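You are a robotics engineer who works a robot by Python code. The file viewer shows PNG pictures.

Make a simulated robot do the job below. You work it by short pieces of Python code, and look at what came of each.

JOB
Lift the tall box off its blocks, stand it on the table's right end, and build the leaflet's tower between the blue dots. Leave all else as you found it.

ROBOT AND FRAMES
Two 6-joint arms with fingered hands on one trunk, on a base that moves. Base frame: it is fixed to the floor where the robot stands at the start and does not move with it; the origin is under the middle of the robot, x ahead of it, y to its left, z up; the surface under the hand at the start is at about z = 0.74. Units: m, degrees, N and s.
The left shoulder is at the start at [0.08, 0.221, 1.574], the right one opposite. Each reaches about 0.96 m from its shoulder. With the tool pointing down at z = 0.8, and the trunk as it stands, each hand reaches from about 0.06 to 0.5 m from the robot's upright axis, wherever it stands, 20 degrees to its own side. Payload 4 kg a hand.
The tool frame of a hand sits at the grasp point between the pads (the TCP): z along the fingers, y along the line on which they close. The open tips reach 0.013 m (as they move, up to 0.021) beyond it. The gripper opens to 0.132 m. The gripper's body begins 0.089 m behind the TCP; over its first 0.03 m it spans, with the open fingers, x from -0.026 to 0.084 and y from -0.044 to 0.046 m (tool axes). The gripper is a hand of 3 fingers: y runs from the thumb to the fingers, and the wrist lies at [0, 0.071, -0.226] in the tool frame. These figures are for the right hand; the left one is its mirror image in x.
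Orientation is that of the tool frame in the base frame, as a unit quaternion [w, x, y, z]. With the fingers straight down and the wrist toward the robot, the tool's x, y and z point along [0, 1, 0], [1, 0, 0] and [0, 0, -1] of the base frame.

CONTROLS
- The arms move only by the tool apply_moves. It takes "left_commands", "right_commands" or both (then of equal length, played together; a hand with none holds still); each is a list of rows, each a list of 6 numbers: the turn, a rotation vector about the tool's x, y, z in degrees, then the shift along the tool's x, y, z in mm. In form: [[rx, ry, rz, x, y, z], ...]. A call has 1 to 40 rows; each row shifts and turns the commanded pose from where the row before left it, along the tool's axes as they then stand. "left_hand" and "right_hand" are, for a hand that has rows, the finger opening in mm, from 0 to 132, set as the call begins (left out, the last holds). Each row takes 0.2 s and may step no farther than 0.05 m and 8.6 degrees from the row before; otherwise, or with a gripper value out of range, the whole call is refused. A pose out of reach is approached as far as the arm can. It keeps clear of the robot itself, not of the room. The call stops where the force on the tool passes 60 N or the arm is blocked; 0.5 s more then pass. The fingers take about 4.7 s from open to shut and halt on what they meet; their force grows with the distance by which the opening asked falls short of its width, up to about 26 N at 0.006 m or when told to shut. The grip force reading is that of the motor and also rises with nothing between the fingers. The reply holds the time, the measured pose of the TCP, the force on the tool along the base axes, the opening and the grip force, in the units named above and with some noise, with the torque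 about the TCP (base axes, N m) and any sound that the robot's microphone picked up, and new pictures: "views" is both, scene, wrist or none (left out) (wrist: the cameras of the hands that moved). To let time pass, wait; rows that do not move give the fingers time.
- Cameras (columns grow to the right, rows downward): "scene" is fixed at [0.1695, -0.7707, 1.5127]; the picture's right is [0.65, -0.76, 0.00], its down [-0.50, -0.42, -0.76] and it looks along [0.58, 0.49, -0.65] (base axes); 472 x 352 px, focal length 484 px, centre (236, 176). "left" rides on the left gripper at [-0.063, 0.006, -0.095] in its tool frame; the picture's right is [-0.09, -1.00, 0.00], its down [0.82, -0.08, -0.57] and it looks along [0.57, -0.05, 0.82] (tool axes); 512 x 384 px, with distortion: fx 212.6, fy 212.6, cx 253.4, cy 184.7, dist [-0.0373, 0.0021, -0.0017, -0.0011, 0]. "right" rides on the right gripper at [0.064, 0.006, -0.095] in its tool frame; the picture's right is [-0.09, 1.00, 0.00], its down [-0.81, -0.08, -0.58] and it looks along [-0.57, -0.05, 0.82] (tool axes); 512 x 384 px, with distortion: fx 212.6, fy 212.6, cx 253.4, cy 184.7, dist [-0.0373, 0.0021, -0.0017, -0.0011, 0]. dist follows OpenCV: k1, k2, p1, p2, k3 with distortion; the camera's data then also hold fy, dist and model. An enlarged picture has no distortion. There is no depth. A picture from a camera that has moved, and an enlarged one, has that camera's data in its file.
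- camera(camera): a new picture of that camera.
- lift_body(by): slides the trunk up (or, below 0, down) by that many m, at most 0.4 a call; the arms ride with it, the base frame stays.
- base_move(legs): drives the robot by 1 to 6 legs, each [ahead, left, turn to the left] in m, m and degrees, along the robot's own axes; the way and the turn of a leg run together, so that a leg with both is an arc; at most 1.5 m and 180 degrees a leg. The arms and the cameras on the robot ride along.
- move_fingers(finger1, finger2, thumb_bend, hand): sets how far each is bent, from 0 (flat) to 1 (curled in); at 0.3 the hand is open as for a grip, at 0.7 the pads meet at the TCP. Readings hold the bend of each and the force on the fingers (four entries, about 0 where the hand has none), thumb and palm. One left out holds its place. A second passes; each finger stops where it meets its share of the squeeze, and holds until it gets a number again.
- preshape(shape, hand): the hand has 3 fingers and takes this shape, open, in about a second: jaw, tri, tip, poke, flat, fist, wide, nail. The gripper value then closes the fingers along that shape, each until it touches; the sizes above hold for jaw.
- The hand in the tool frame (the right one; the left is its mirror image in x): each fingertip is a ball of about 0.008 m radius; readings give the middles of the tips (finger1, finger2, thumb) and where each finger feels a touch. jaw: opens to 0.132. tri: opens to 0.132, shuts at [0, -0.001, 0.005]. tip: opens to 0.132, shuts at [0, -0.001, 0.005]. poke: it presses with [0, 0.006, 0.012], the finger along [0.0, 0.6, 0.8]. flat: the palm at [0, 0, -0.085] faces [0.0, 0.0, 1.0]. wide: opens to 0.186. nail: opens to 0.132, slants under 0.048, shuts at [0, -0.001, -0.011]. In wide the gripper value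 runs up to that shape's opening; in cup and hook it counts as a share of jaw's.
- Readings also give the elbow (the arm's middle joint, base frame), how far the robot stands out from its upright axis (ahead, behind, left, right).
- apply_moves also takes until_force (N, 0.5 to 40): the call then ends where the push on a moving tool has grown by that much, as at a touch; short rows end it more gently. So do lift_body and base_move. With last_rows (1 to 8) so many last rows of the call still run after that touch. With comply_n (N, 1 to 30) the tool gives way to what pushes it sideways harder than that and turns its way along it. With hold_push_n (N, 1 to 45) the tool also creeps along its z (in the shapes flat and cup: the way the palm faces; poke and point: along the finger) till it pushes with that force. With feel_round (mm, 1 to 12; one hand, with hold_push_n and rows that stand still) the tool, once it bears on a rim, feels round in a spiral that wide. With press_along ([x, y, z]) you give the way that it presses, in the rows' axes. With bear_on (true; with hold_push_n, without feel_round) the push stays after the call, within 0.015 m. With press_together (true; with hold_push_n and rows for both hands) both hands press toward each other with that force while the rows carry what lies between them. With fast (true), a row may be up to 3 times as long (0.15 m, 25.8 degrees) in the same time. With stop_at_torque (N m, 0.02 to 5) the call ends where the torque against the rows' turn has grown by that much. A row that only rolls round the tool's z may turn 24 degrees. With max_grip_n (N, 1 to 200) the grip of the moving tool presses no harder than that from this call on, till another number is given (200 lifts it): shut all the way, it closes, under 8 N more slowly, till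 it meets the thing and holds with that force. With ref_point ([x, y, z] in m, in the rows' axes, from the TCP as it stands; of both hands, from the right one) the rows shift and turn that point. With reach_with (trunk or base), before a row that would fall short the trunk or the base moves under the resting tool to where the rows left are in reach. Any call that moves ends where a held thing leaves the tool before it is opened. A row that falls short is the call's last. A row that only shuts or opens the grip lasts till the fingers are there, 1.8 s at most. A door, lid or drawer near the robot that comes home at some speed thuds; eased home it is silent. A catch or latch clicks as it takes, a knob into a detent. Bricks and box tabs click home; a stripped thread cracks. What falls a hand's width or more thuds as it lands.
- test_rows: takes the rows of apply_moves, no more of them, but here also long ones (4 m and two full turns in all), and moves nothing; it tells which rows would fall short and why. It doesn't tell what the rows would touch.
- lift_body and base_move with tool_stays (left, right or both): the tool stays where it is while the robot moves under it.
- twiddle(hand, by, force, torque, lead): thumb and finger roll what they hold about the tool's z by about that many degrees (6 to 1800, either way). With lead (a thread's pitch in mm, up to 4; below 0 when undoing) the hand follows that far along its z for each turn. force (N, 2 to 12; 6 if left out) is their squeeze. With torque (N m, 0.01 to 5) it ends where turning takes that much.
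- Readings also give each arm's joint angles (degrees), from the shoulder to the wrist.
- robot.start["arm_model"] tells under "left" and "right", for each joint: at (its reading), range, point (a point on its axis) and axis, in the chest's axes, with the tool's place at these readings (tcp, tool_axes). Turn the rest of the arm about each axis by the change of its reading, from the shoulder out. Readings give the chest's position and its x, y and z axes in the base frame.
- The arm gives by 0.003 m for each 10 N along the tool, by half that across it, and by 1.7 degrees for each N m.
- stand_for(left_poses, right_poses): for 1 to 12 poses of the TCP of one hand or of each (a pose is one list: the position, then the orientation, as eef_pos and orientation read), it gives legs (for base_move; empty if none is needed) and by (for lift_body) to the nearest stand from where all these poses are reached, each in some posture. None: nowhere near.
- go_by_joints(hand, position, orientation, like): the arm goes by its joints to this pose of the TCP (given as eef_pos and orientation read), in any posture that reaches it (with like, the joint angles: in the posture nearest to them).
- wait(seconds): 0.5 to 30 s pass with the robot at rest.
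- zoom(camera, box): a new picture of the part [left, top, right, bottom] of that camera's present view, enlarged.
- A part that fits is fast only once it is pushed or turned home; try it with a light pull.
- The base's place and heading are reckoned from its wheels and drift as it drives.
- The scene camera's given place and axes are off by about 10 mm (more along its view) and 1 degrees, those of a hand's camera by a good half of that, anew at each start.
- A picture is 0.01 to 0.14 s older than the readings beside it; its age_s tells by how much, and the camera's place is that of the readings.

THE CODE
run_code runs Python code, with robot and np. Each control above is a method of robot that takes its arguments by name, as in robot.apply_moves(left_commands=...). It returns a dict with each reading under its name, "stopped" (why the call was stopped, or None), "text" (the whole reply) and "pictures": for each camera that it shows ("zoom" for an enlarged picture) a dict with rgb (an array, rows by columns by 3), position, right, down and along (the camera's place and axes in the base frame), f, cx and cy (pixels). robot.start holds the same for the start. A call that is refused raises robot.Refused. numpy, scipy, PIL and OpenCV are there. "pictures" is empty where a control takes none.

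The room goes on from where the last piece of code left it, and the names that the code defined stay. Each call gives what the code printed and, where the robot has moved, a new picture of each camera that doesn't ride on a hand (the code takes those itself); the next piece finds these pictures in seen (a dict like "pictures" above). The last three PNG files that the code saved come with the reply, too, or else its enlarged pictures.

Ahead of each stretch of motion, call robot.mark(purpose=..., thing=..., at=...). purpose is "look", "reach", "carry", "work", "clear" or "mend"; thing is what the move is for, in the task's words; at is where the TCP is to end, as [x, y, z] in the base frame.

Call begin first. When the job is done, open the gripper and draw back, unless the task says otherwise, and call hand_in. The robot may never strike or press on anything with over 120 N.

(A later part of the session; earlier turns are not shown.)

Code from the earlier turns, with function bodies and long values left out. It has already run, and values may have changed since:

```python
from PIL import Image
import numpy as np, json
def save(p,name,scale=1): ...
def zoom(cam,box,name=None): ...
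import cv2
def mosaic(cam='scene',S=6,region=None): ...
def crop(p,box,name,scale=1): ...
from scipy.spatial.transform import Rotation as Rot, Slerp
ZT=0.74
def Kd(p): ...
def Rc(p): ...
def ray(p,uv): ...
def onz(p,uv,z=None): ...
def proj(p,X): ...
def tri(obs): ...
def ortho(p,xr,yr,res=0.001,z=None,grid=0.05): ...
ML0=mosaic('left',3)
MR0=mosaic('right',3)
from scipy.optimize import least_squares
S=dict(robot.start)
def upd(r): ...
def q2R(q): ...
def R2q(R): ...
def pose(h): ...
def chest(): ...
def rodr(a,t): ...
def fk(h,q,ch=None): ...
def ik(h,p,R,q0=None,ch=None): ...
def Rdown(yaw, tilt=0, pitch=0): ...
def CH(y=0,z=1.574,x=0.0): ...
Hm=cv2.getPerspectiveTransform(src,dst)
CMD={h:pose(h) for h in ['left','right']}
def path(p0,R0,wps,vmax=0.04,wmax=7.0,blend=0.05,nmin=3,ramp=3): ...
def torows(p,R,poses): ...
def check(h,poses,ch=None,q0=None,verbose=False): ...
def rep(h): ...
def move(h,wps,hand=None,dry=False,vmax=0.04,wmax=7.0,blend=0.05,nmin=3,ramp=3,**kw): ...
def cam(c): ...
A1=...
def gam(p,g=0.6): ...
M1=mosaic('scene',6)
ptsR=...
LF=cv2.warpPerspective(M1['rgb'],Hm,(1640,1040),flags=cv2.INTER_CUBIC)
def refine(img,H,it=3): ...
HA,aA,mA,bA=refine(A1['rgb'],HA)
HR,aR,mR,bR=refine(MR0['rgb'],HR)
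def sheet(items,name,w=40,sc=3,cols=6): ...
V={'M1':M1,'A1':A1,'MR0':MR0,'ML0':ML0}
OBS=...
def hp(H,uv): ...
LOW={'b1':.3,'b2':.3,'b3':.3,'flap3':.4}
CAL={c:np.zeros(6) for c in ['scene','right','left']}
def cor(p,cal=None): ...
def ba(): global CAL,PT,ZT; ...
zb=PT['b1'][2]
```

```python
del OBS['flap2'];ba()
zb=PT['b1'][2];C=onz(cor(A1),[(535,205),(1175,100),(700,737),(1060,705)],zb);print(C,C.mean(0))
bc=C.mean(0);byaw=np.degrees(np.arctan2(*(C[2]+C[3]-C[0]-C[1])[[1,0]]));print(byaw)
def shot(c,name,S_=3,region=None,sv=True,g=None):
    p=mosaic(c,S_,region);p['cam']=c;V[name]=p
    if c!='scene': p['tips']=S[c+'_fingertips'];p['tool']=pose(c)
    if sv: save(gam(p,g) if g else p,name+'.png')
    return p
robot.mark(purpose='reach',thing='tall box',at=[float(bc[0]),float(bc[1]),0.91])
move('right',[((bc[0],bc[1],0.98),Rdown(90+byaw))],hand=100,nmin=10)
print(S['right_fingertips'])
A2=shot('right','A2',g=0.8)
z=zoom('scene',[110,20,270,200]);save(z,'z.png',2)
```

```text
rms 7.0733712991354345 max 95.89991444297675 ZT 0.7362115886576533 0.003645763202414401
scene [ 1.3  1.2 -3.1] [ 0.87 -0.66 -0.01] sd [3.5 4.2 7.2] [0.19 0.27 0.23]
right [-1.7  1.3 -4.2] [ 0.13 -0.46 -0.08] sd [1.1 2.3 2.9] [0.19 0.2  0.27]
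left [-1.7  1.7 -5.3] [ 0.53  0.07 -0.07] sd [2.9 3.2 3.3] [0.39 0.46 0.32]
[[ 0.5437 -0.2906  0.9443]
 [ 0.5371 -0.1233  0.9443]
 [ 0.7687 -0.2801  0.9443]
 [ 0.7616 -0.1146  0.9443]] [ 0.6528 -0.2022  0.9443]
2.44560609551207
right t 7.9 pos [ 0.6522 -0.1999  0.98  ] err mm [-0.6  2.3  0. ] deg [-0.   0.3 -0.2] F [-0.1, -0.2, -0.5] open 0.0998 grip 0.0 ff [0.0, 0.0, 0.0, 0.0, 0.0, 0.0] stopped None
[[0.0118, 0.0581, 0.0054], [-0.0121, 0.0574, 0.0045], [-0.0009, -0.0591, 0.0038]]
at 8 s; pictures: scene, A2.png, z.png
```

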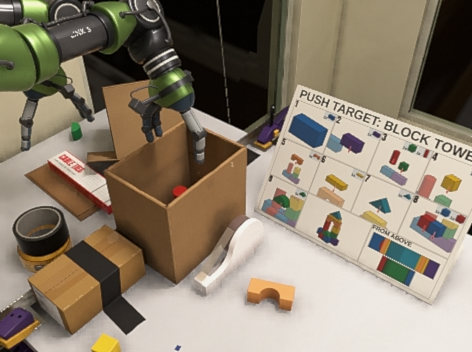

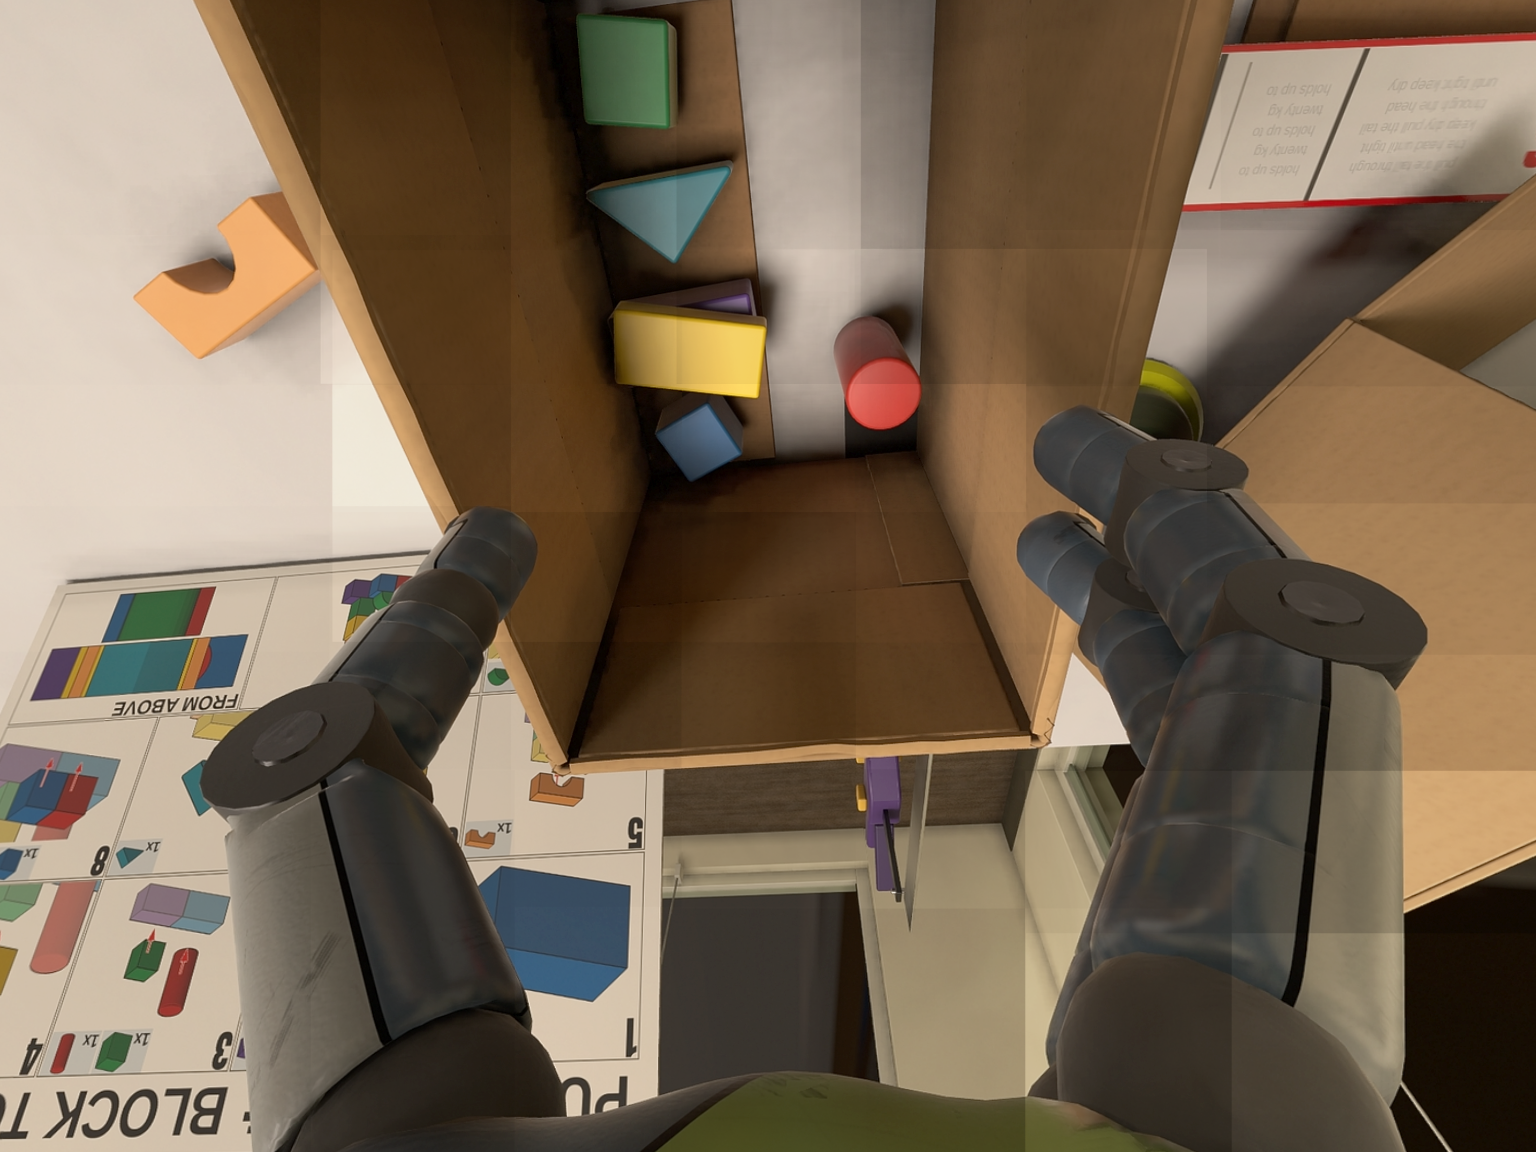

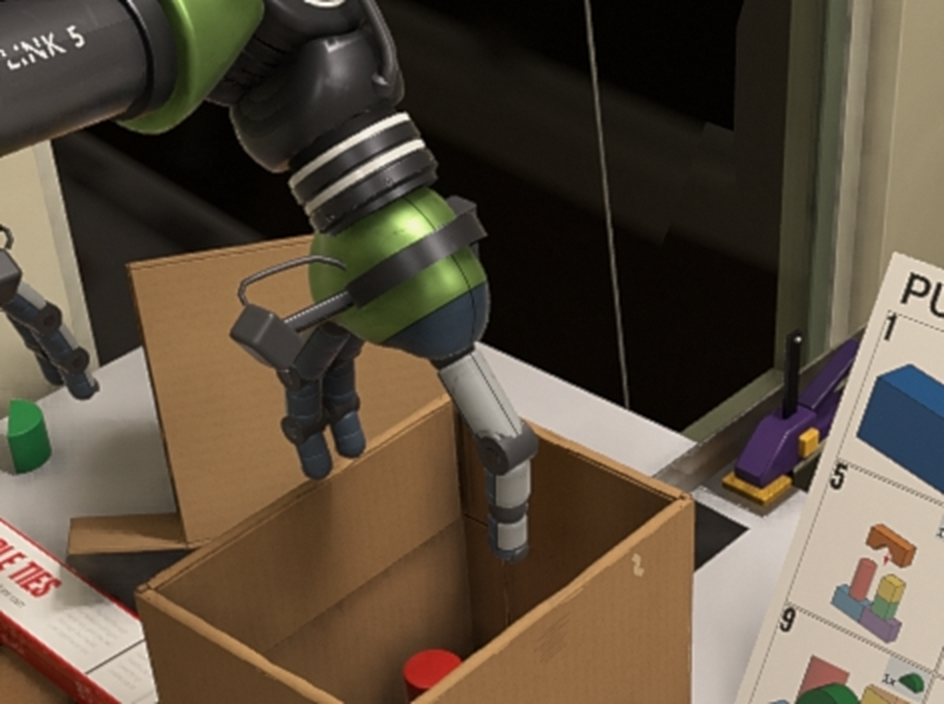

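```python
for n,o in OBS.items():
    e={k:np.linalg.norm(proj(cor(V[k]),PT[n])[0]-uv).round(1) for k,uv in o.items()}
    if max(e.values())>2.5: print(n,e)
def toolpt(p,uv,x):
    q=cor(p);tp,tR=p['tool'];o=tR.T@(q['position']-tp);v=tR.T@ray(q,uv)[0];return o+v*(x-o[0])/v[0]
print(toolpt(A2,(290,745),0.010),toolpt(A2,(1325,612),0.022),toolpt(A2,(1187,463),0.021),toolpt(A2,(202,780),0.010),toolpt(A2,(1427,635),0.022),toolpt(A2,(1248,470),0.021))
for n,a,b in [('green1',(694,247),(585,125)),('green2',(756,247),(671,128)),('tri1',(800,273),(732,166)),('tri2',(756,343),(675,262)),('tri3',(692,298),(587,197)),('y1',(829,390),(767,322)),('y2',(822,443),(759,397)),('y3',(711,436),(616,382)),('bl1',(806,485),(744,449)),('bl2',(765,507),(692,481)),('bl3',(738,472),(656,433)),('cyl',(923,438),(883,394)),('strip',(829,484),(775,457))]:
    print(n,*tri([(cor(A1),a),(cor(A2),b)]))
print(onz(cor(A2),[(232,0),(575,757),(1035,735),(1195,0)],0.942))
```

```text
L0 {'M1': np.float64(8.6), 'MR0': np.float64(98.2), 'A1': np.float64(5.6)}
[ 0.01   -0.0553 -0.0542] [ 0.022   0.0516 -0.0564] [ 0.021   0.0559 -0.0256] [ 0.01   -0.0628 -0.0584] [ 0.022   0.0574 -0.0601] [ 0.021   0.0618 -0.0286]
green1 [ 0.5874 -0.2717  0.7631] [0.0014302133049563029, 0.0014302133049559392]
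green2 [ 0.5911 -0.2376  0.7573] [0.000490447508087857, 0.0004904475080878263]
tri1 [ 0.6067 -0.2137  0.7559] [0.0002769942909505491, 0.0002769942909506004]
tri2 [ 0.6433 -0.243   0.7569] [0.0003939641151430155, 0.00039396411514303113]
tri3 [ 0.6136 -0.277   0.7617] [0.0011579027131436242, 0.0011579027131437926]
y1 [ 0.6677 -0.2016  0.7792] [0.0003424369102582515, 0.0003424369102581223]
y2 [ 0.7076 -0.2071  0.7669] [0.0003323681928084952, 0.0003323681928084165]
y3 [ 0.6919 -0.2761  0.7769] [0.0008412976889239993, 0.0008412976889241265]
bl1 [ 0.7412 -0.2182  0.7579] [0.0007462652349706002, 0.0007462652349708415]
bl2 [ 0.7615 -0.2492  0.7513] [0.0010147003413706326, 0.0010147003413707872]
bl3 [ 0.7268 -0.264   0.7605] [0.0007284069835362143, 0.0007284069835361431]
cyl [ 0.7063 -0.1451  0.775 ] [0.0004315341520934905, 0.0004315341520935532]
strip [ 0.7678 -0.2008  0.7135] [0.0004295402324461754, 0.0004295402324460909]
[[ 0.5679 -0.2861  0.942 ]
 [ 0.7657 -0.2724  0.942 ]
 [ 0.7619 -0.118   0.942 ]
 [ 0.577  -0.1262  0.942 ]]
at 8 s; pictures: none, as the robot has not moved
```

```python
OBS['L0']={'M1':hp(Hm,(1047,872)),'MR0':(1464,492),'A1':hp(HA,(1047,872))}
H2,_=cv2.findHomography(np.float32([(248,634),(31,700),(103,642),(501,866),(629,885),(593,1001)]),np.float32([(1047,872),(1588,742),(1453,1008),(319,335),(47,292),(111,105)]))
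H2,a2,m2,b2=refine(A2['rgb'],H2)
for i in range(0,len(aA),12):
    if np.linalg.norm(b2-bA[i],axis=1).min()<40: OBS[f'F{i}']['A2']=hp(H2,bA[i])
for i,b in [(0,(1047,872)),(1,(1181,1008)),(2,(1588,742)),(3,(1014,1023)),(4,(1181,880)),(5,(1620,688)),(6,(793,997))]: OBS[f'L{i}']['A2']=hp(H2,b)
OBS['a2']['A2']=(200,359);OBS['a3']['A2']=(134,297);OBS['a4']['A2']=(251,196);OBS['cyl']['A2']=(883,394);OBS['flap3']['A2']=(1349,318)
for n,a,b in [('green1',(694,247),(585,125)),('green2',(756,247),(671,128)),('tri1',(800,273),(732,166)),('tri2',(756,343),(675,262)),('tri3',(692,298),(587,197)),('y1',(829,390),(767,322)),('y2',(822,443),(759,397)),('y3',(711,436),(616,382)),('bl1',(806,485),(744,449)),('bl2',(765,507),(692,481)),('bl3',(738,472),(656,433)),('strip',(829,484),(775,457))]:
    OBS[n]={'A1':a,'A2':b}
VP={}
def cor(p,cal=None,vp=None):
    d=(cal or CAL)[p['cam']]+(VP if vp is None else vp).get(p.get('name'),0);R=Rot.from_matrix(Rc(p)).as_matrix();R2=R@Rot.from_rotvec(d[3:]).as_matrix()
    q=dict(p);q.update(position=np.array(p['position'])+R@d[:3],right=R2[:,0],down=R2[:,1],along=R2[:,2]);return q
TIPOBS=[]
def ba(zprior=(0.74,0.004)):
    global CAL,ZT,PT,VP
    for k in V:V[k]['name']=k
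    names=list(OBS);X0=np.array([tri([(cor(V[k]),uv) for k,uv in OBS[n].items()])[0] for n in names])
    cs=['scene','right','left'];vs=[k for k in V if any(k in o for o in OBS.values())];hv=[k for k in vs if V[k]['cam']!='scene'];n0=19+6*len(hv)
    II={k:[i for i,n in enumerate(names) if k in OBS[n]] for k in vs};UV={k:np.array([OBS[names[i]][k] for i in II[k]]) for k in vs};WW={k:np.array([LOW.get(names[i],1) for i in II[k]])[:,None] for k in vs}
    TI=[i for i,n in enumerate(names) if n.startswith('T_')]
    def f(x):
        cal={c:x[6*i:6*i+6] for i,c in enumerate(cs)};X=x[n0:].reshape(-1,3);r=[];vp=dict(zip(hv,x[19:n0].reshape(-1,6)))
        for k in vs: r.append(((proj(cor(V[k],cal,vp),X[II[k]])-UV[k])*WW[k]).ravel())
        for k,j,uv in TIPOBS:
            tp,tR=V[k]['tool'];r.append((proj(cor(V[k],cal,{}),tp+tR@np.array(V[k]['tips'][j]))[0]-uv)/4)
        r.append((X[TI,2]-x[18])/0.0005)
        r.append(x[:6]/np.array([.01,.01,.02,.015,.015,.015]));r.append(x[6:18]/np.tile([.005,.005,.007,.009,.009,.009],2));r.append([(x[18]-zprior[0])/zprior[1]])
        r.append(x[19:n0]/np.tile([.0005]*3+[.002]*3,len(hv)))
        return np.concatenate(r)
    s=least_squares(f,np.r_[CAL['scene'],CAL['right'],CAL['left'],ZT,np.zeros(6*len(hv)),X0.ravel()],loss='soft_l1',f_scale=2,x_scale=0.001,max_nfev=25)
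    x=s.x;CAL={c:x[6*i:6*i+6] for i,c in enumerate(cs)};ZT=x[18];PT=dict(zip(names,x[n0:].reshape(-1,3)));VP=dict(zip(hv,x[19:n0].reshape(-1,6)))
    sd=np.sqrt(np.diag(np.linalg.inv(s.jac.T@s.jac)))
    print('rms',np.sqrt((s.fun**2).mean()),'max',np.abs(s.fun).max(),'ZT',ZT,sd[18])
    for i,c in enumerate(cs):print(c,(CAL[c][:3]*1000).round(1),np.degrees(CAL[c][3:]).round(2),'sd',(sd[6*i:6*i+3]*1000).round(1),np.degrees(sd[6*i+3:6*i+6]).round(2))
    for k in hv:print(k,(VP[k][:3]*1000).round(1),np.degrees(VP[k][3:]).round(2))
    for n,o in OBS.items():
        e={k:float(np.linalg.norm(proj(cor(V[k]),PT[n])[0]-uv).round(1)) for k,uv in o.items()}
        if max(e.values())>3: print(n,e)
ba()
for n in ['a1','a2','a3','T_box','b1','b2','b3','cyl','green1','green2','tri1','tri2','tri3','y1','y2','y3','bl1','bl2','bl3','strip']:print(n,PT[n])
def tipover(p):
    im=gam(p,0.7)['rgb'].copy();q=cor(p,None,{});tp,tR=p['tool']
    for t in p['tips']:
        X=tp+tR@np.array(t);v=X-q['position'];v/=np.linalg.norm(v);a=np.cross(v,[0.3,0.5,0.8]);a/=np.linalg.norm(a);b=np.cross(v,a)
        th=np.linspace(0,2*np.pi,40);uv=proj(q,X+0.008*(np.outer(np.cos(th),a)+np.outer(np.sin(th),b)))
        cv2.polylines(im,[np.int32(uv*16)],True,(0,255,255),1,cv2.LINE_AA,4);print(proj(q,X))
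    return im
Image.fromarray(tipover(A2)[350:750,350:1250]).resize((1800,800)).save('c.png')
```

```text
100 100 0.13292274
rms 0.513993442707688 max 2.1415024526647244 ZT 0.735343215898658 0.0036395013999478724
scene [-1.3 -0.  -8.5] [ 0.92 -0.5  -0.22] sd [3.5 4.1 6.4] [0.19 0.25 0.23]
right [-0.7 -0.3 -6.2] [-0.23 -0.4  -0.08] sd [1.  2.3 2.9] [0.18 0.19 0.26]
left [-1.7  3.7 -4.1] [ 0.56  0.02 -0.22] sd [2.8 3.2 3.3] [0.39 0.46 0.32]
A1 [0.2 0.2 0.1] [-0.09  0.02 -0.08]
MR0 [ 0.   0.1 -0.2] [ 0.02 -0.02 -0.02]
ML0 [-0.  0. -0.] [ 0.02  0.   -0.01]
A2 [-0.2 -0.3 -0. ] [ 0.06 -0.02  0.1 ]
a1 [ 0.6338 -0.4057  0.7684]
a2 [ 0.6715 -0.4828  0.7676]
a3 [ 0.6417 -0.4975  0.7677]
T_box [ 0.5422 -0.2881  0.7355]
b1 [ 0.543  -0.289   0.9454]
b2 [ 0.5363 -0.1212  0.9437]
b3 [ 0.7691 -0.2786  0.9455]
cyl [ 0.6946 -0.1489  0.8031]
green1 [ 0.5869 -0.2694  0.7706]
green2 [ 0.5902 -0.2356  0.7672]
tri1 [ 0.605  -0.2121  0.7682]
tri2 [ 0.6406 -0.2406  0.7689]
tri3 [ 0.6123 -0.2742  0.7708]
y1 [ 0.663  -0.2004  0.7936]
y2 [ 0.701  -0.2059  0.7831]
y3 [ 0.6877 -0.2727  0.7884]
bl1 [ 0.7337 -0.2163  0.7732]
bl2 [ 0.7537 -0.2463  0.7669]
bl3 [ 0.7208 -0.2607  0.7742]
strip [ 0.7572 -0.1998  0.7356]
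[[1079.5089  436.3928]]
[[1054.9967  546.9939]]
[[476.5575 547.3597]]
at 8 s; pictures: c.png
```

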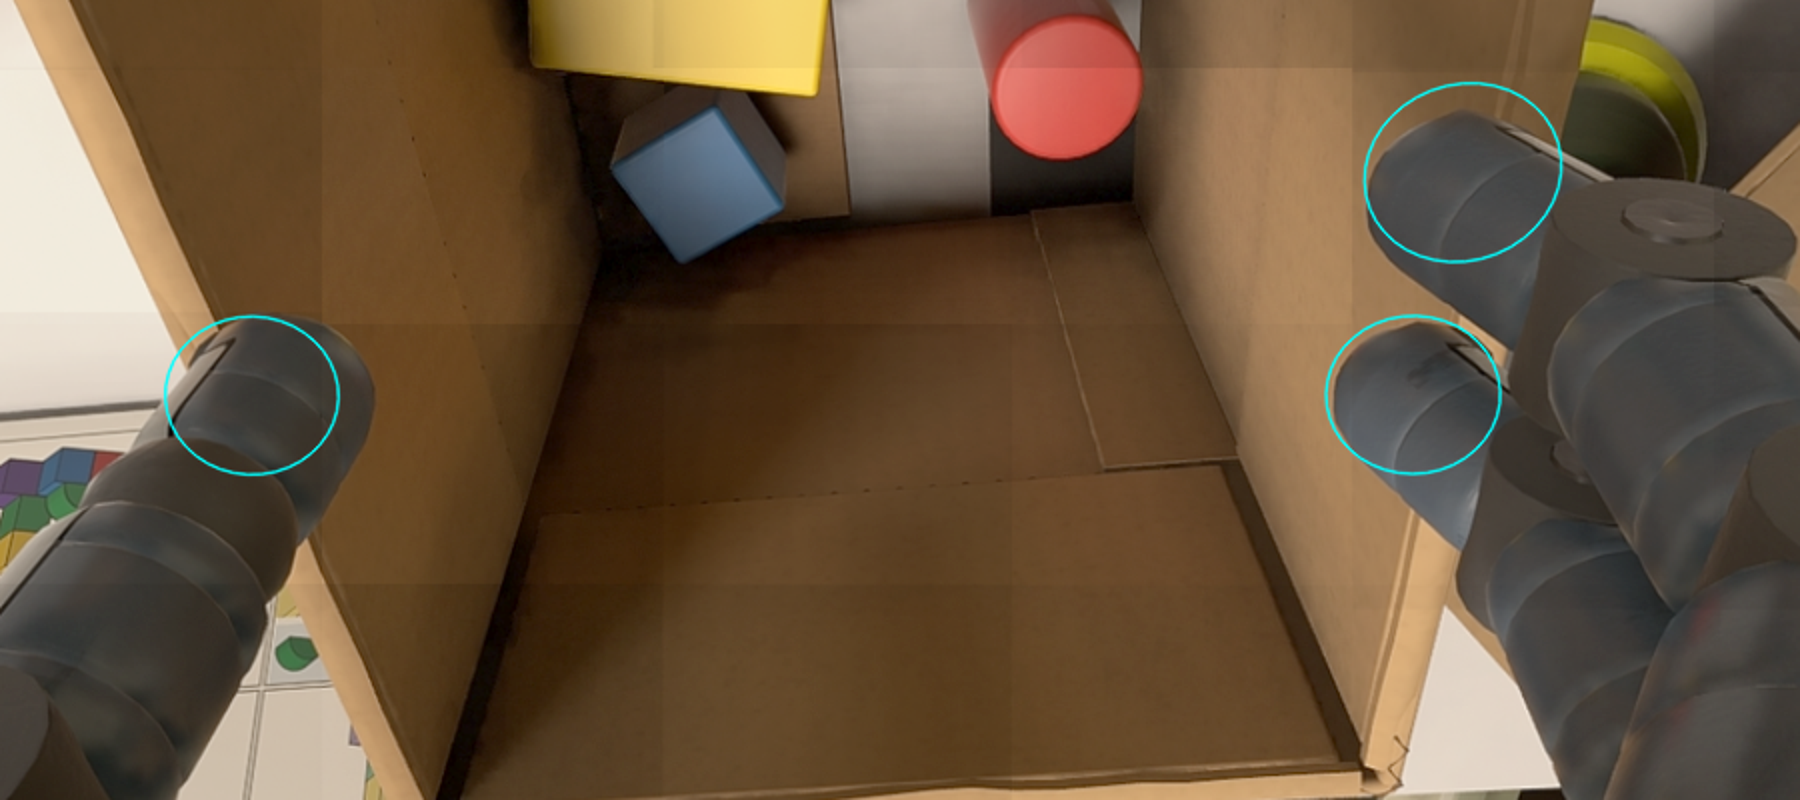

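```python
CMD['right']=(CMD['right'][0]+np.array([-0.0005,0.0022,0.0005]),CMD['right'][1])
def still(h,n=1,hand=None,**kw):
    a={h+'_commands':[[0]*6]*n}
    if hand is not None:a[h+'_hand']=hand
    r=upd(robot.apply_moves(**a,**kw));rep(h);return r
move('right',[((0.6525,-0.2002,0.915),)],hand=112,nmin=5)
r=still('right',3,hand=137);print(r['text'][r['text'].find('right_eef'):])
A3=shot('right','A3',g=0.8,S_=2)
```

```text
right t 9.6 pos [ 0.6537 -0.2009  0.9154] err mm [ 1.2 -0.7  0.4] deg [ 0.1  0.2 -0.3] F [0.2, -1.1, 0.2] open 0.1125 grip 0.0 ff [0.7, 0.2, 0.1, 0.0, 0.0, 0.0] stopped None
right t 15.6 pos [ 0.6542 -0.1992  0.9169] err mm [1.7 1.  1.9] deg [ 0.2  0.  -0.2] F [-3.7, 1.3, 7.1] open 0.1316 grip 0.1 ff [20.3, 19.9, 0.1, 0.1, 40.5, 0.0] stopped None
right_eef_pos: [0.6542, -0.1992, 0.9169]
right_orientation: [0.0, -0.02, 1.0, 0.002]
right_contact_force: [-3.7, 1.3, 7.1]
right_mean force: [-1.0, -0.55, 3.17]
right_wrist_torque: [0.17, 0.01, -0.04]
right_opening: 0.1316
right_grasp_force: 0.1
right_shape: wide
right_bend: [0.31, 0.31, 0.31]
right_finger forces: [20.3, 19.9, 0.1, 0.1, 40.5, 0.0]
right_fingertips: [[0.0112, 0.0709, 0.0078], [-0.0122, 0.0716, 0.0074], [-0.0003, -0.0665, 0.0083]]
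right_touch: [[0.0119, 0.0788, 0.0098], [-0.01, 0.0789, 0.0131], [-0.0002, -0.074, 0.0075]]
right_joint angles: [-9.1, 42.8, 0.0, 21.8, -41.2, -74.8, -68.2]
right_elbow: [0.3596, -0.1766, 1.3276]
right joints allow a turn about the tool's z of: [0.0, -80.0]
trunk travel left (down, up): [-0.826, 0.014]
robot x, y, heading: [-0.0019, 0.0006, -0.0]
stands out: [0.704, 0.29, 0.309, 0.303]
chest position: [0.0038, -0.0009, 1.5733]
chest axes: [[1.0, -0.0001, -0.0024], [0.0001, 1.0, 0.0], [0.0024, 0.0, 1.0]]
at 16 s; pictures: scene, A3.png
```

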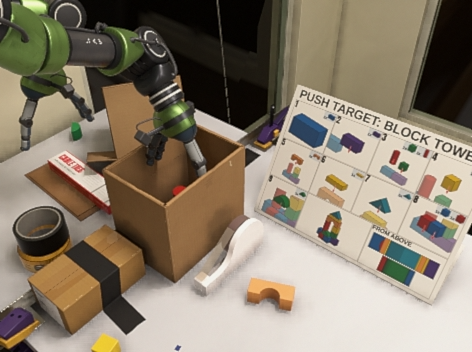

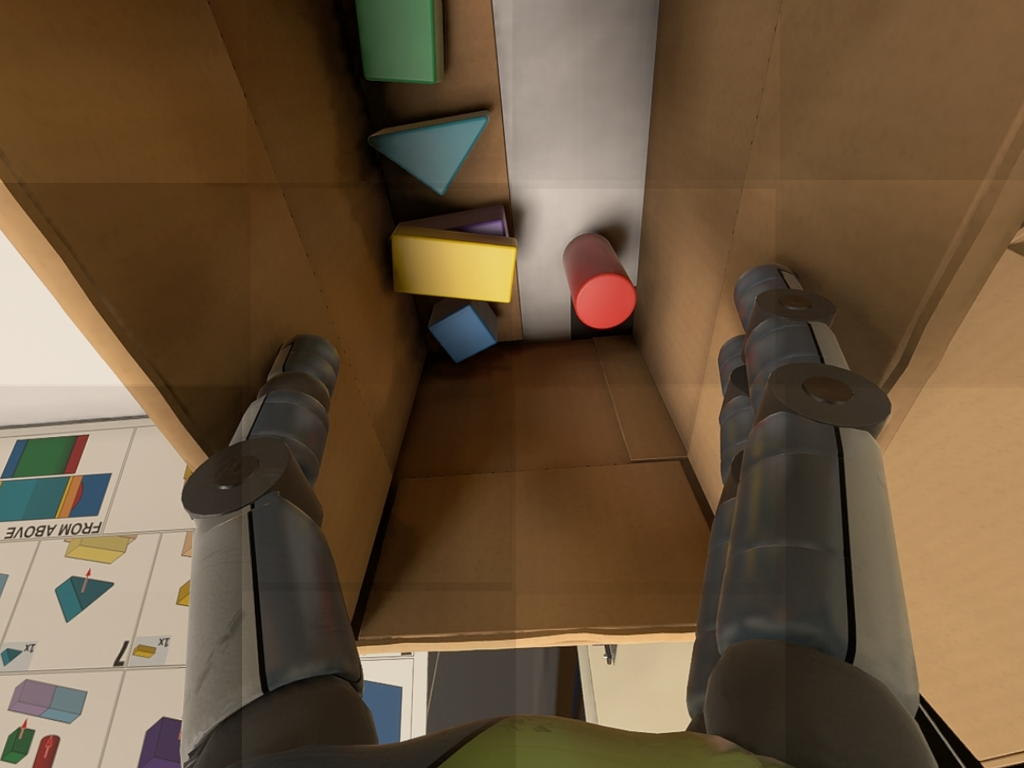

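```python
robot.mark(purpose='carry',thing='tall box',at=[0.6525,-0.2002,1.06])
r=move('right',[((0.6525,-0.2002,0.928),)],hand=129,nmin=4)
print(S['right_fingertips'],S['right_wrist_torque'])
A4=shot('right','A4',g=0.7,S_=3)
z=zoom('scene',[90,120,290,300]);save(z,'z.png',2)
```

```text
right t 16.7 pos [ 0.6528 -0.1999  0.926 ] err mm [ 0.3  0.3 -2. ] deg [ 0.2  0.1 -0.2] F [-0.7, -0.3, -1.7] open 0.1284 grip 0.1 ff [2.4, 1.7, 0.0, 0.1, 4.3, 0.0] stopped stopped in row 4 (right hand): the held thing left the tool; the commanded pose is now the measured one
[[0.012, 0.0676, 0.0068], [-0.012, 0.0683, 0.0064], [-0.0003, -0.0681, 0.0062]] [0.12, 0.03, -0.01]
at 17 s; pictures: scene, A4.png, z.png
```

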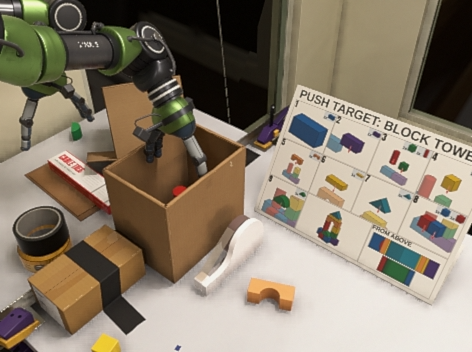

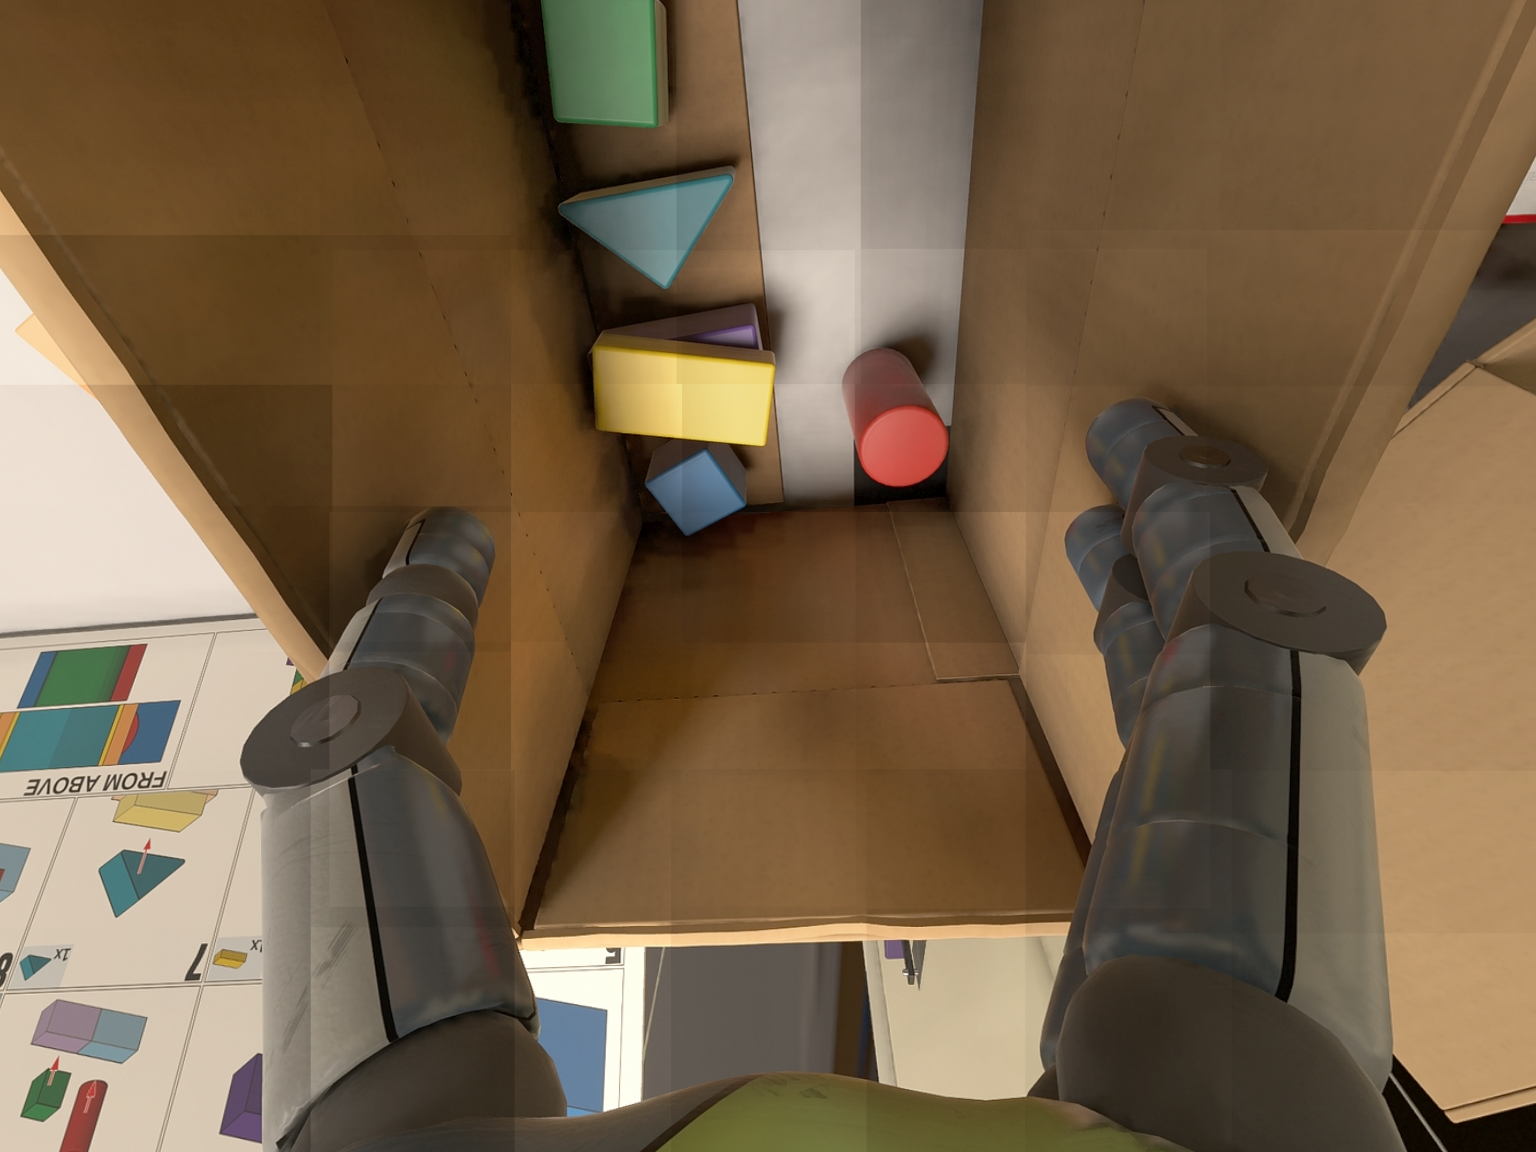

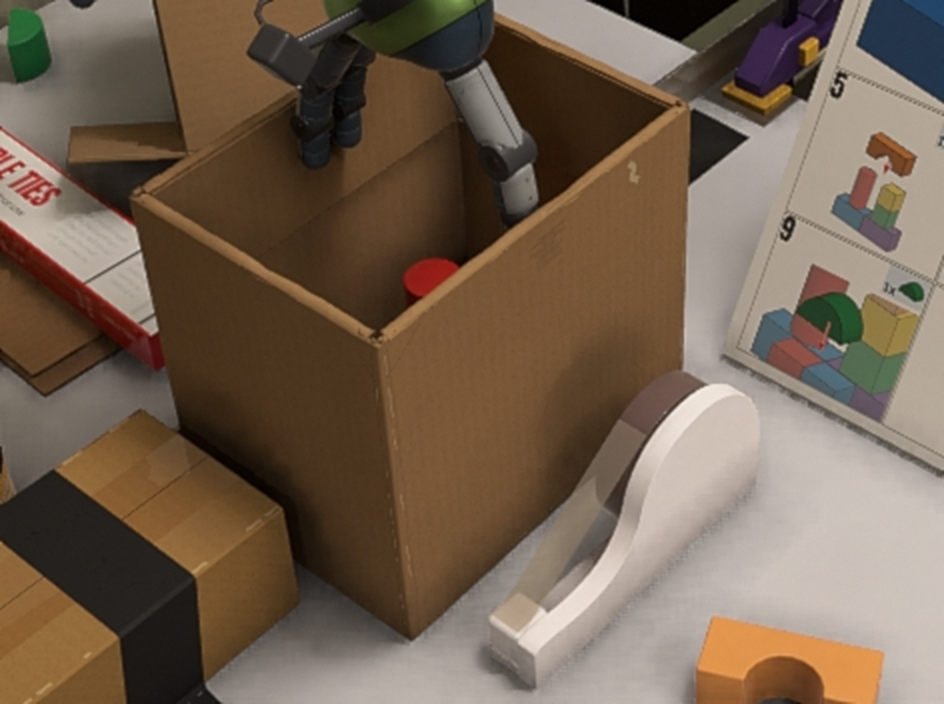

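```python
print(proj(cor(A4),[PT[n] for n in ['green1','green2','tri1','tri2','tri3','y1','y2','y3','bl1','bl2','bl3','strip','cyl']]))
print(proj(cor(dict(z,cam='scene')),[PT['T_box'],PT['b1'],PT['T_box']+[0,0,0.01]])*2)
r=move('right',[((0.6525,-0.2002,0.938),Rdown(92.4))],hand=132.5,nmin=4)
print(S['right_fingertips'],S['right_wrist_torque'])
A5=shot('right','A5',g=0.7,S_=3,sv=False)
im=gam(A5,0.7)['rgb'].copy()
for uv in proj(cor(A5),[PT[n] for n in ['green1','green2','tri1','tri2','tri3','y1','y2','y3','bl1','bl2','bl3','strip','cyl']]): cv2.circle(im,(int(uv[0]),int(uv[1])),3,(255,0,255),-1)
Image.fromarray(im[0:700,400:1150]).resize((1125,1050)).save('c.png')
z=zoom('scene',[90,120,290,300]);save(z,'z.png',2)
```

```text
[[541.0721 127.6781]
 [645.3102 132.4727]
 [718.7401 179.166 ]
 [652.5707 292.1173]
 [545.6983 214.7498]
 [761.3186 366.1108]
 [753.1896 448.6975]
 [583.9642 432.4155]
 [735.0642 505.6165]
 [676.9487 537.2762]
 [633.6512 486.6087]
 [772.2715 505.9724]
 [901.1126 448.9795]]
[[419.4908 645.6691]
 [383.3726 346.4917]
 [417.8885 633.3134]]
right t 18.2 pos [ 0.6517 -0.1994  0.9361] err mm [-0.8  0.8 -1.9] deg [ 0.3  0.1 -0.1] F [0.1, -0.2, -2.3] open 0.1302 grip 0.1 ff [10.9, 9.7, 0.1, 0.0, 20.5, 0.1] stopped None
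[[0.012, 0.0676, 0.0068], [-0.012, 0.0692, 0.0069], [0.0002, -0.0697, 0.0059]] [0.08, 0.0, 0.01]
at 18 s; pictures: scene, c.png, z.png
```

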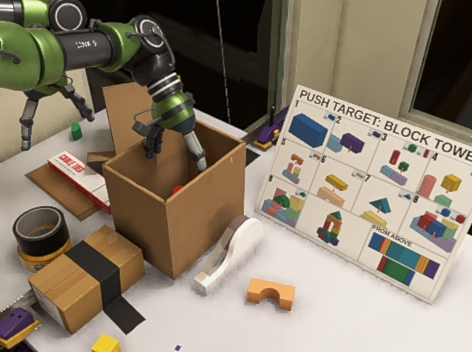

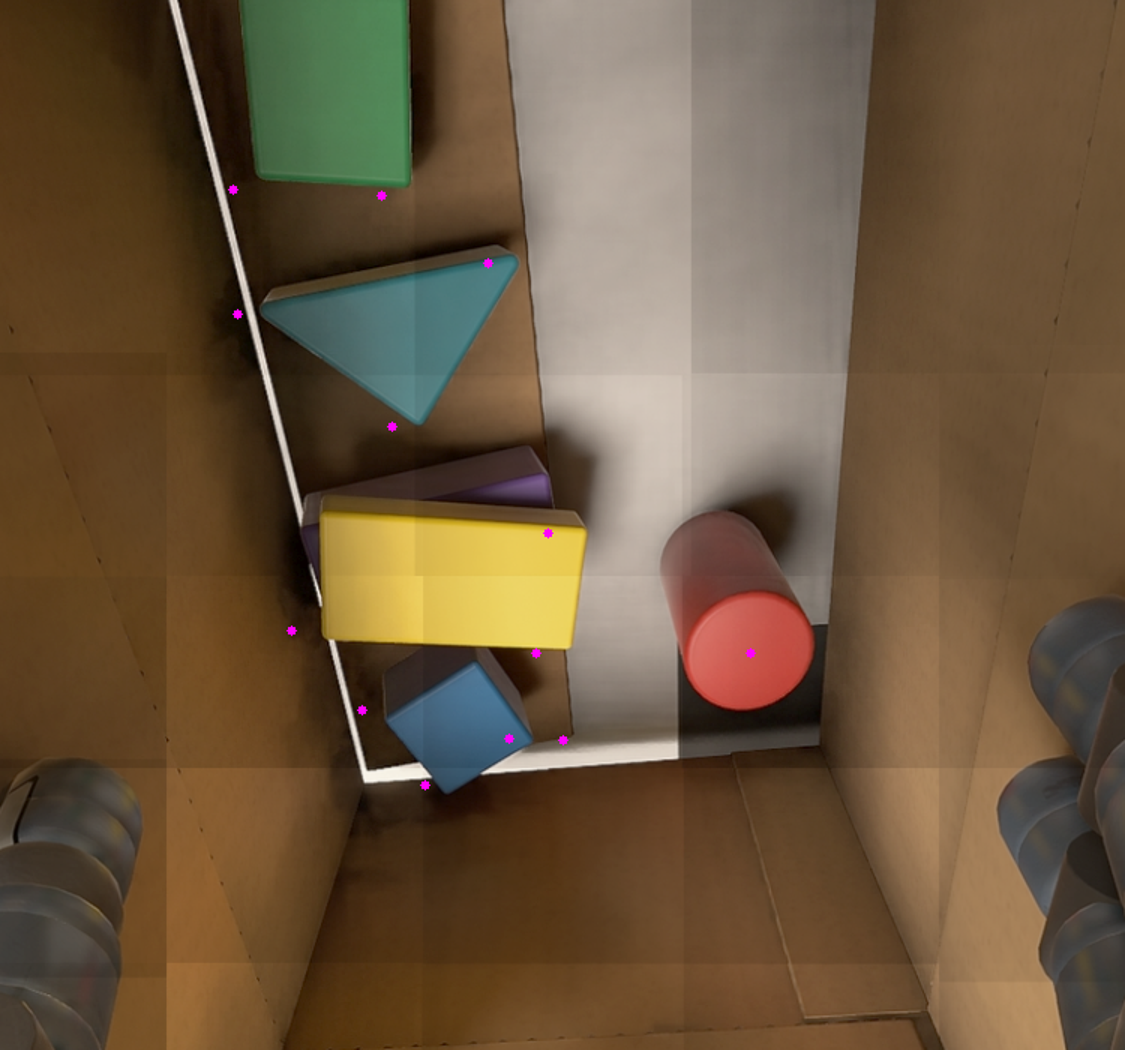

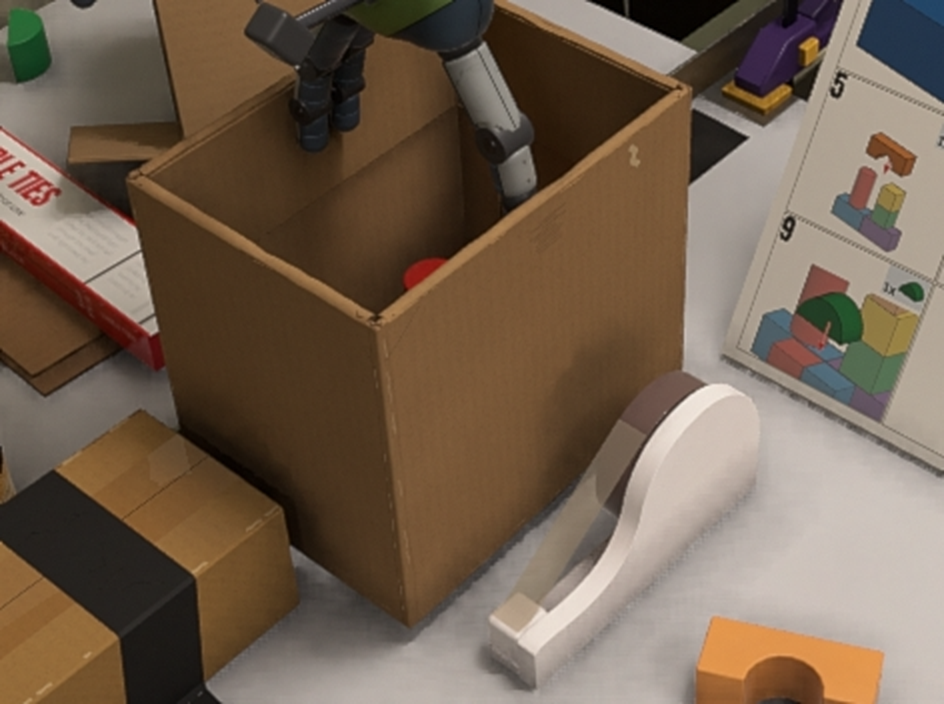

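```python
r=move('right',[((0.6535,-0.2022,0.962),)],nmin=8)
print(S['right_fingertips'],S['right_wrist_torque'])
def boxview(name):
    A=shot('right',name,S_=3,region=(120,0,400,250),sv=False)
    im=gam(A,0.7)['rgb'].copy()
    for uv in proj(cor(A),[PT[n] for n in ['green1','green2','tri1','tri2','tri3','y1','y2','y3','bl1','bl2','bl3','strip','cyl']]): cv2.circle(im,(int(uv[0]),int(uv[1])),3,(255,0,255),-1)
    Image.fromarray(im).save(name+'.png')
boxview('A6')
```

```text
right t 20.4 pos [ 0.6521 -0.2034  0.9608] err mm [-1.4 -1.2 -1.2] deg [-0.   0.1 -0.1] F [-0.5, -0.8, -0.8] open 0.1312 grip 0.1 ff [24.2, 15.4, 0.0, 0.0, 39.1, 0.0] stopped None
[[0.0118, 0.0732, 0.0073], [-0.0112, 0.0728, 0.0044], [-0.0007, -0.065, 0.0077]] [-0.06, 0.09, 0.03]
at 21 s; pictures: scene, A6.png
```

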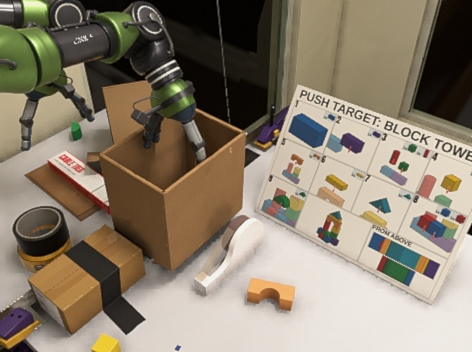

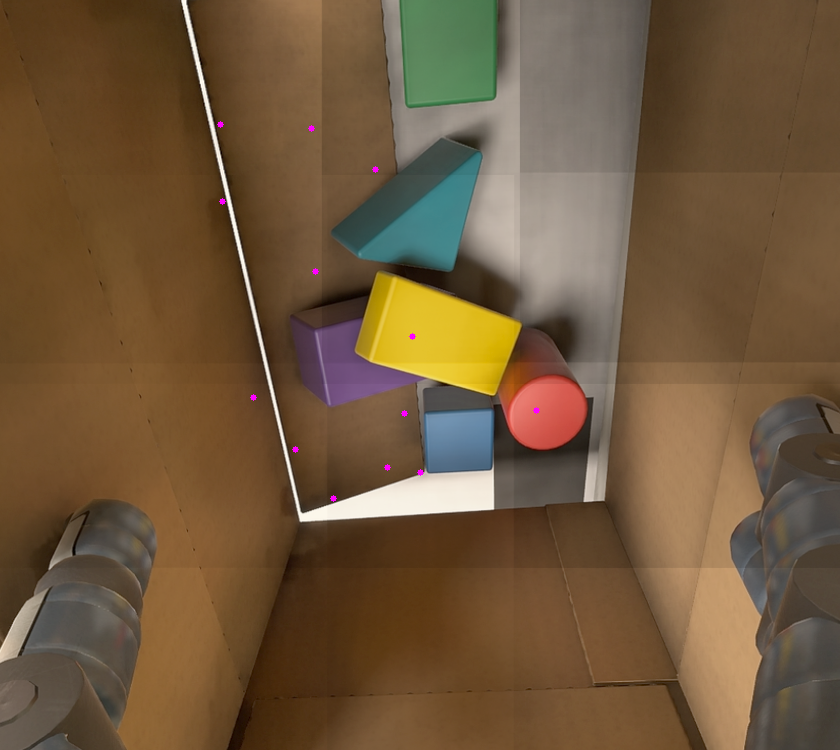

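```python
r=move('right',[((0.6535,-0.214,0.988),)],nmin=9)
print(S['right_fingertips'],S['right_wrist_torque'])
boxview('A7')
z=zoom('scene',[80,90,290,300]);save(z,'z.png',2)
```

```text
right t 23.0 pos [ 0.6519 -0.2148  0.9876] err mm [-1.6 -0.8 -0.4] deg [ 0.1  0.1 -0.1] F [0.1, 0.2, -1.0] open 0.1316 grip 0.0 ff [15.7, 14.9, 0.0, 0.1, 30.5, 0.0] stopped None
[[0.0119, 0.0713, 0.007], [-0.0122, 0.0707, 0.0085], [0.0004, -0.0659, 0.0084]] [-0.02, 0.04, 0.0]
at 23 s; pictures: scene, A7.png, z.png
```

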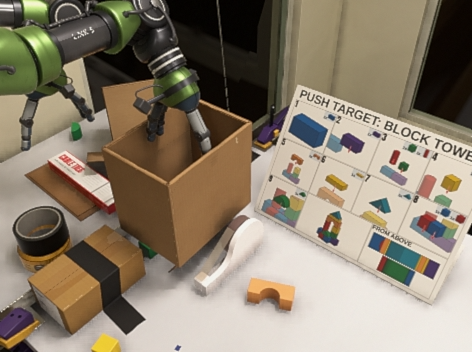

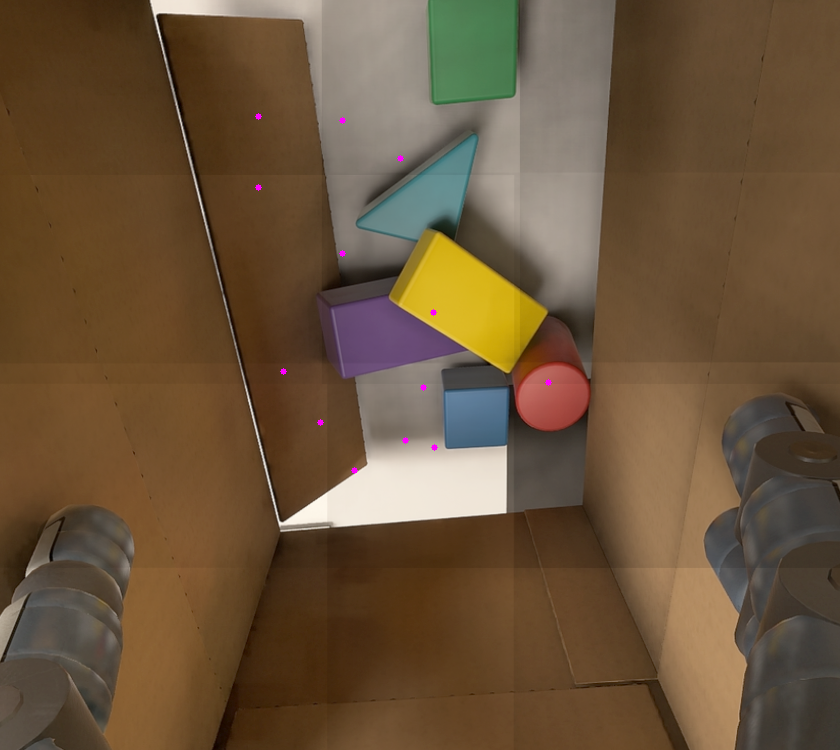

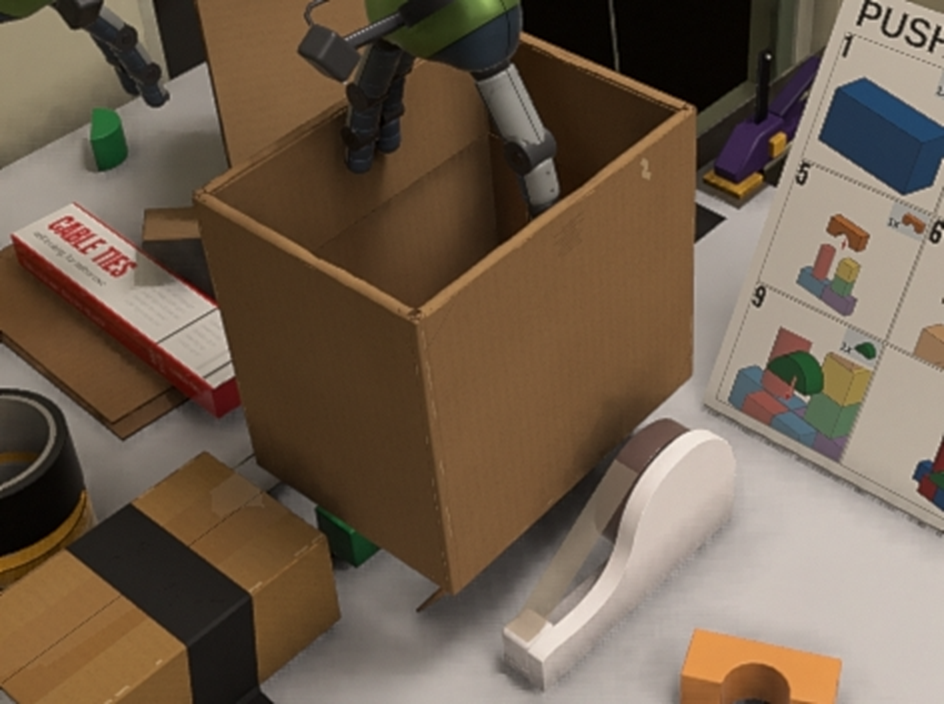

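```python
print(tri([(cor(M1),(560+965,680+632)),(cor(A1),(566,470))]))
r=move('right',[((0.6535,-0.226,1.002),None,0.004),((0.652,-0.236,1.03),None,0.008),((0.645,-0.24,1.12),None,0.025)],blend=0.01)
print(S['right_fingertips'],S['right_wrist_torque'],S['right_joint angles'])
A8=shot('right','A8',g=0.7)
M2=shot('scene','M2',S_=6,sv=False);save(M2,'M2.png',0.5)
```

```text
(array([ 0.6909, -0.352 ,  0.8382]), [0.01284169951026354, 0.012841699510263607])
right t 26.9 pos [ 0.6438 -0.2404  1.1218] err mm [-1.2 -0.4  1.8] deg [ 0.1  0.1 -0.1] F [0.5, 0.5, -1.8] open 0.1272 grip 0.1 ff [20.3, 16.3, 0.0, 0.0, 36.6, 0.0] stopped None
[[0.0119, 0.0707, 0.0082], [-0.0111, 0.069, 0.0038], [-0.0001, -0.0673, 0.0072]] [0.0, 0.0, -0.01] [-5.3, 30.6, 0.0, 78.8, -41.9, -106.6, -100.4]
at 27 s; pictures: scene, A8.png, M2.png
```

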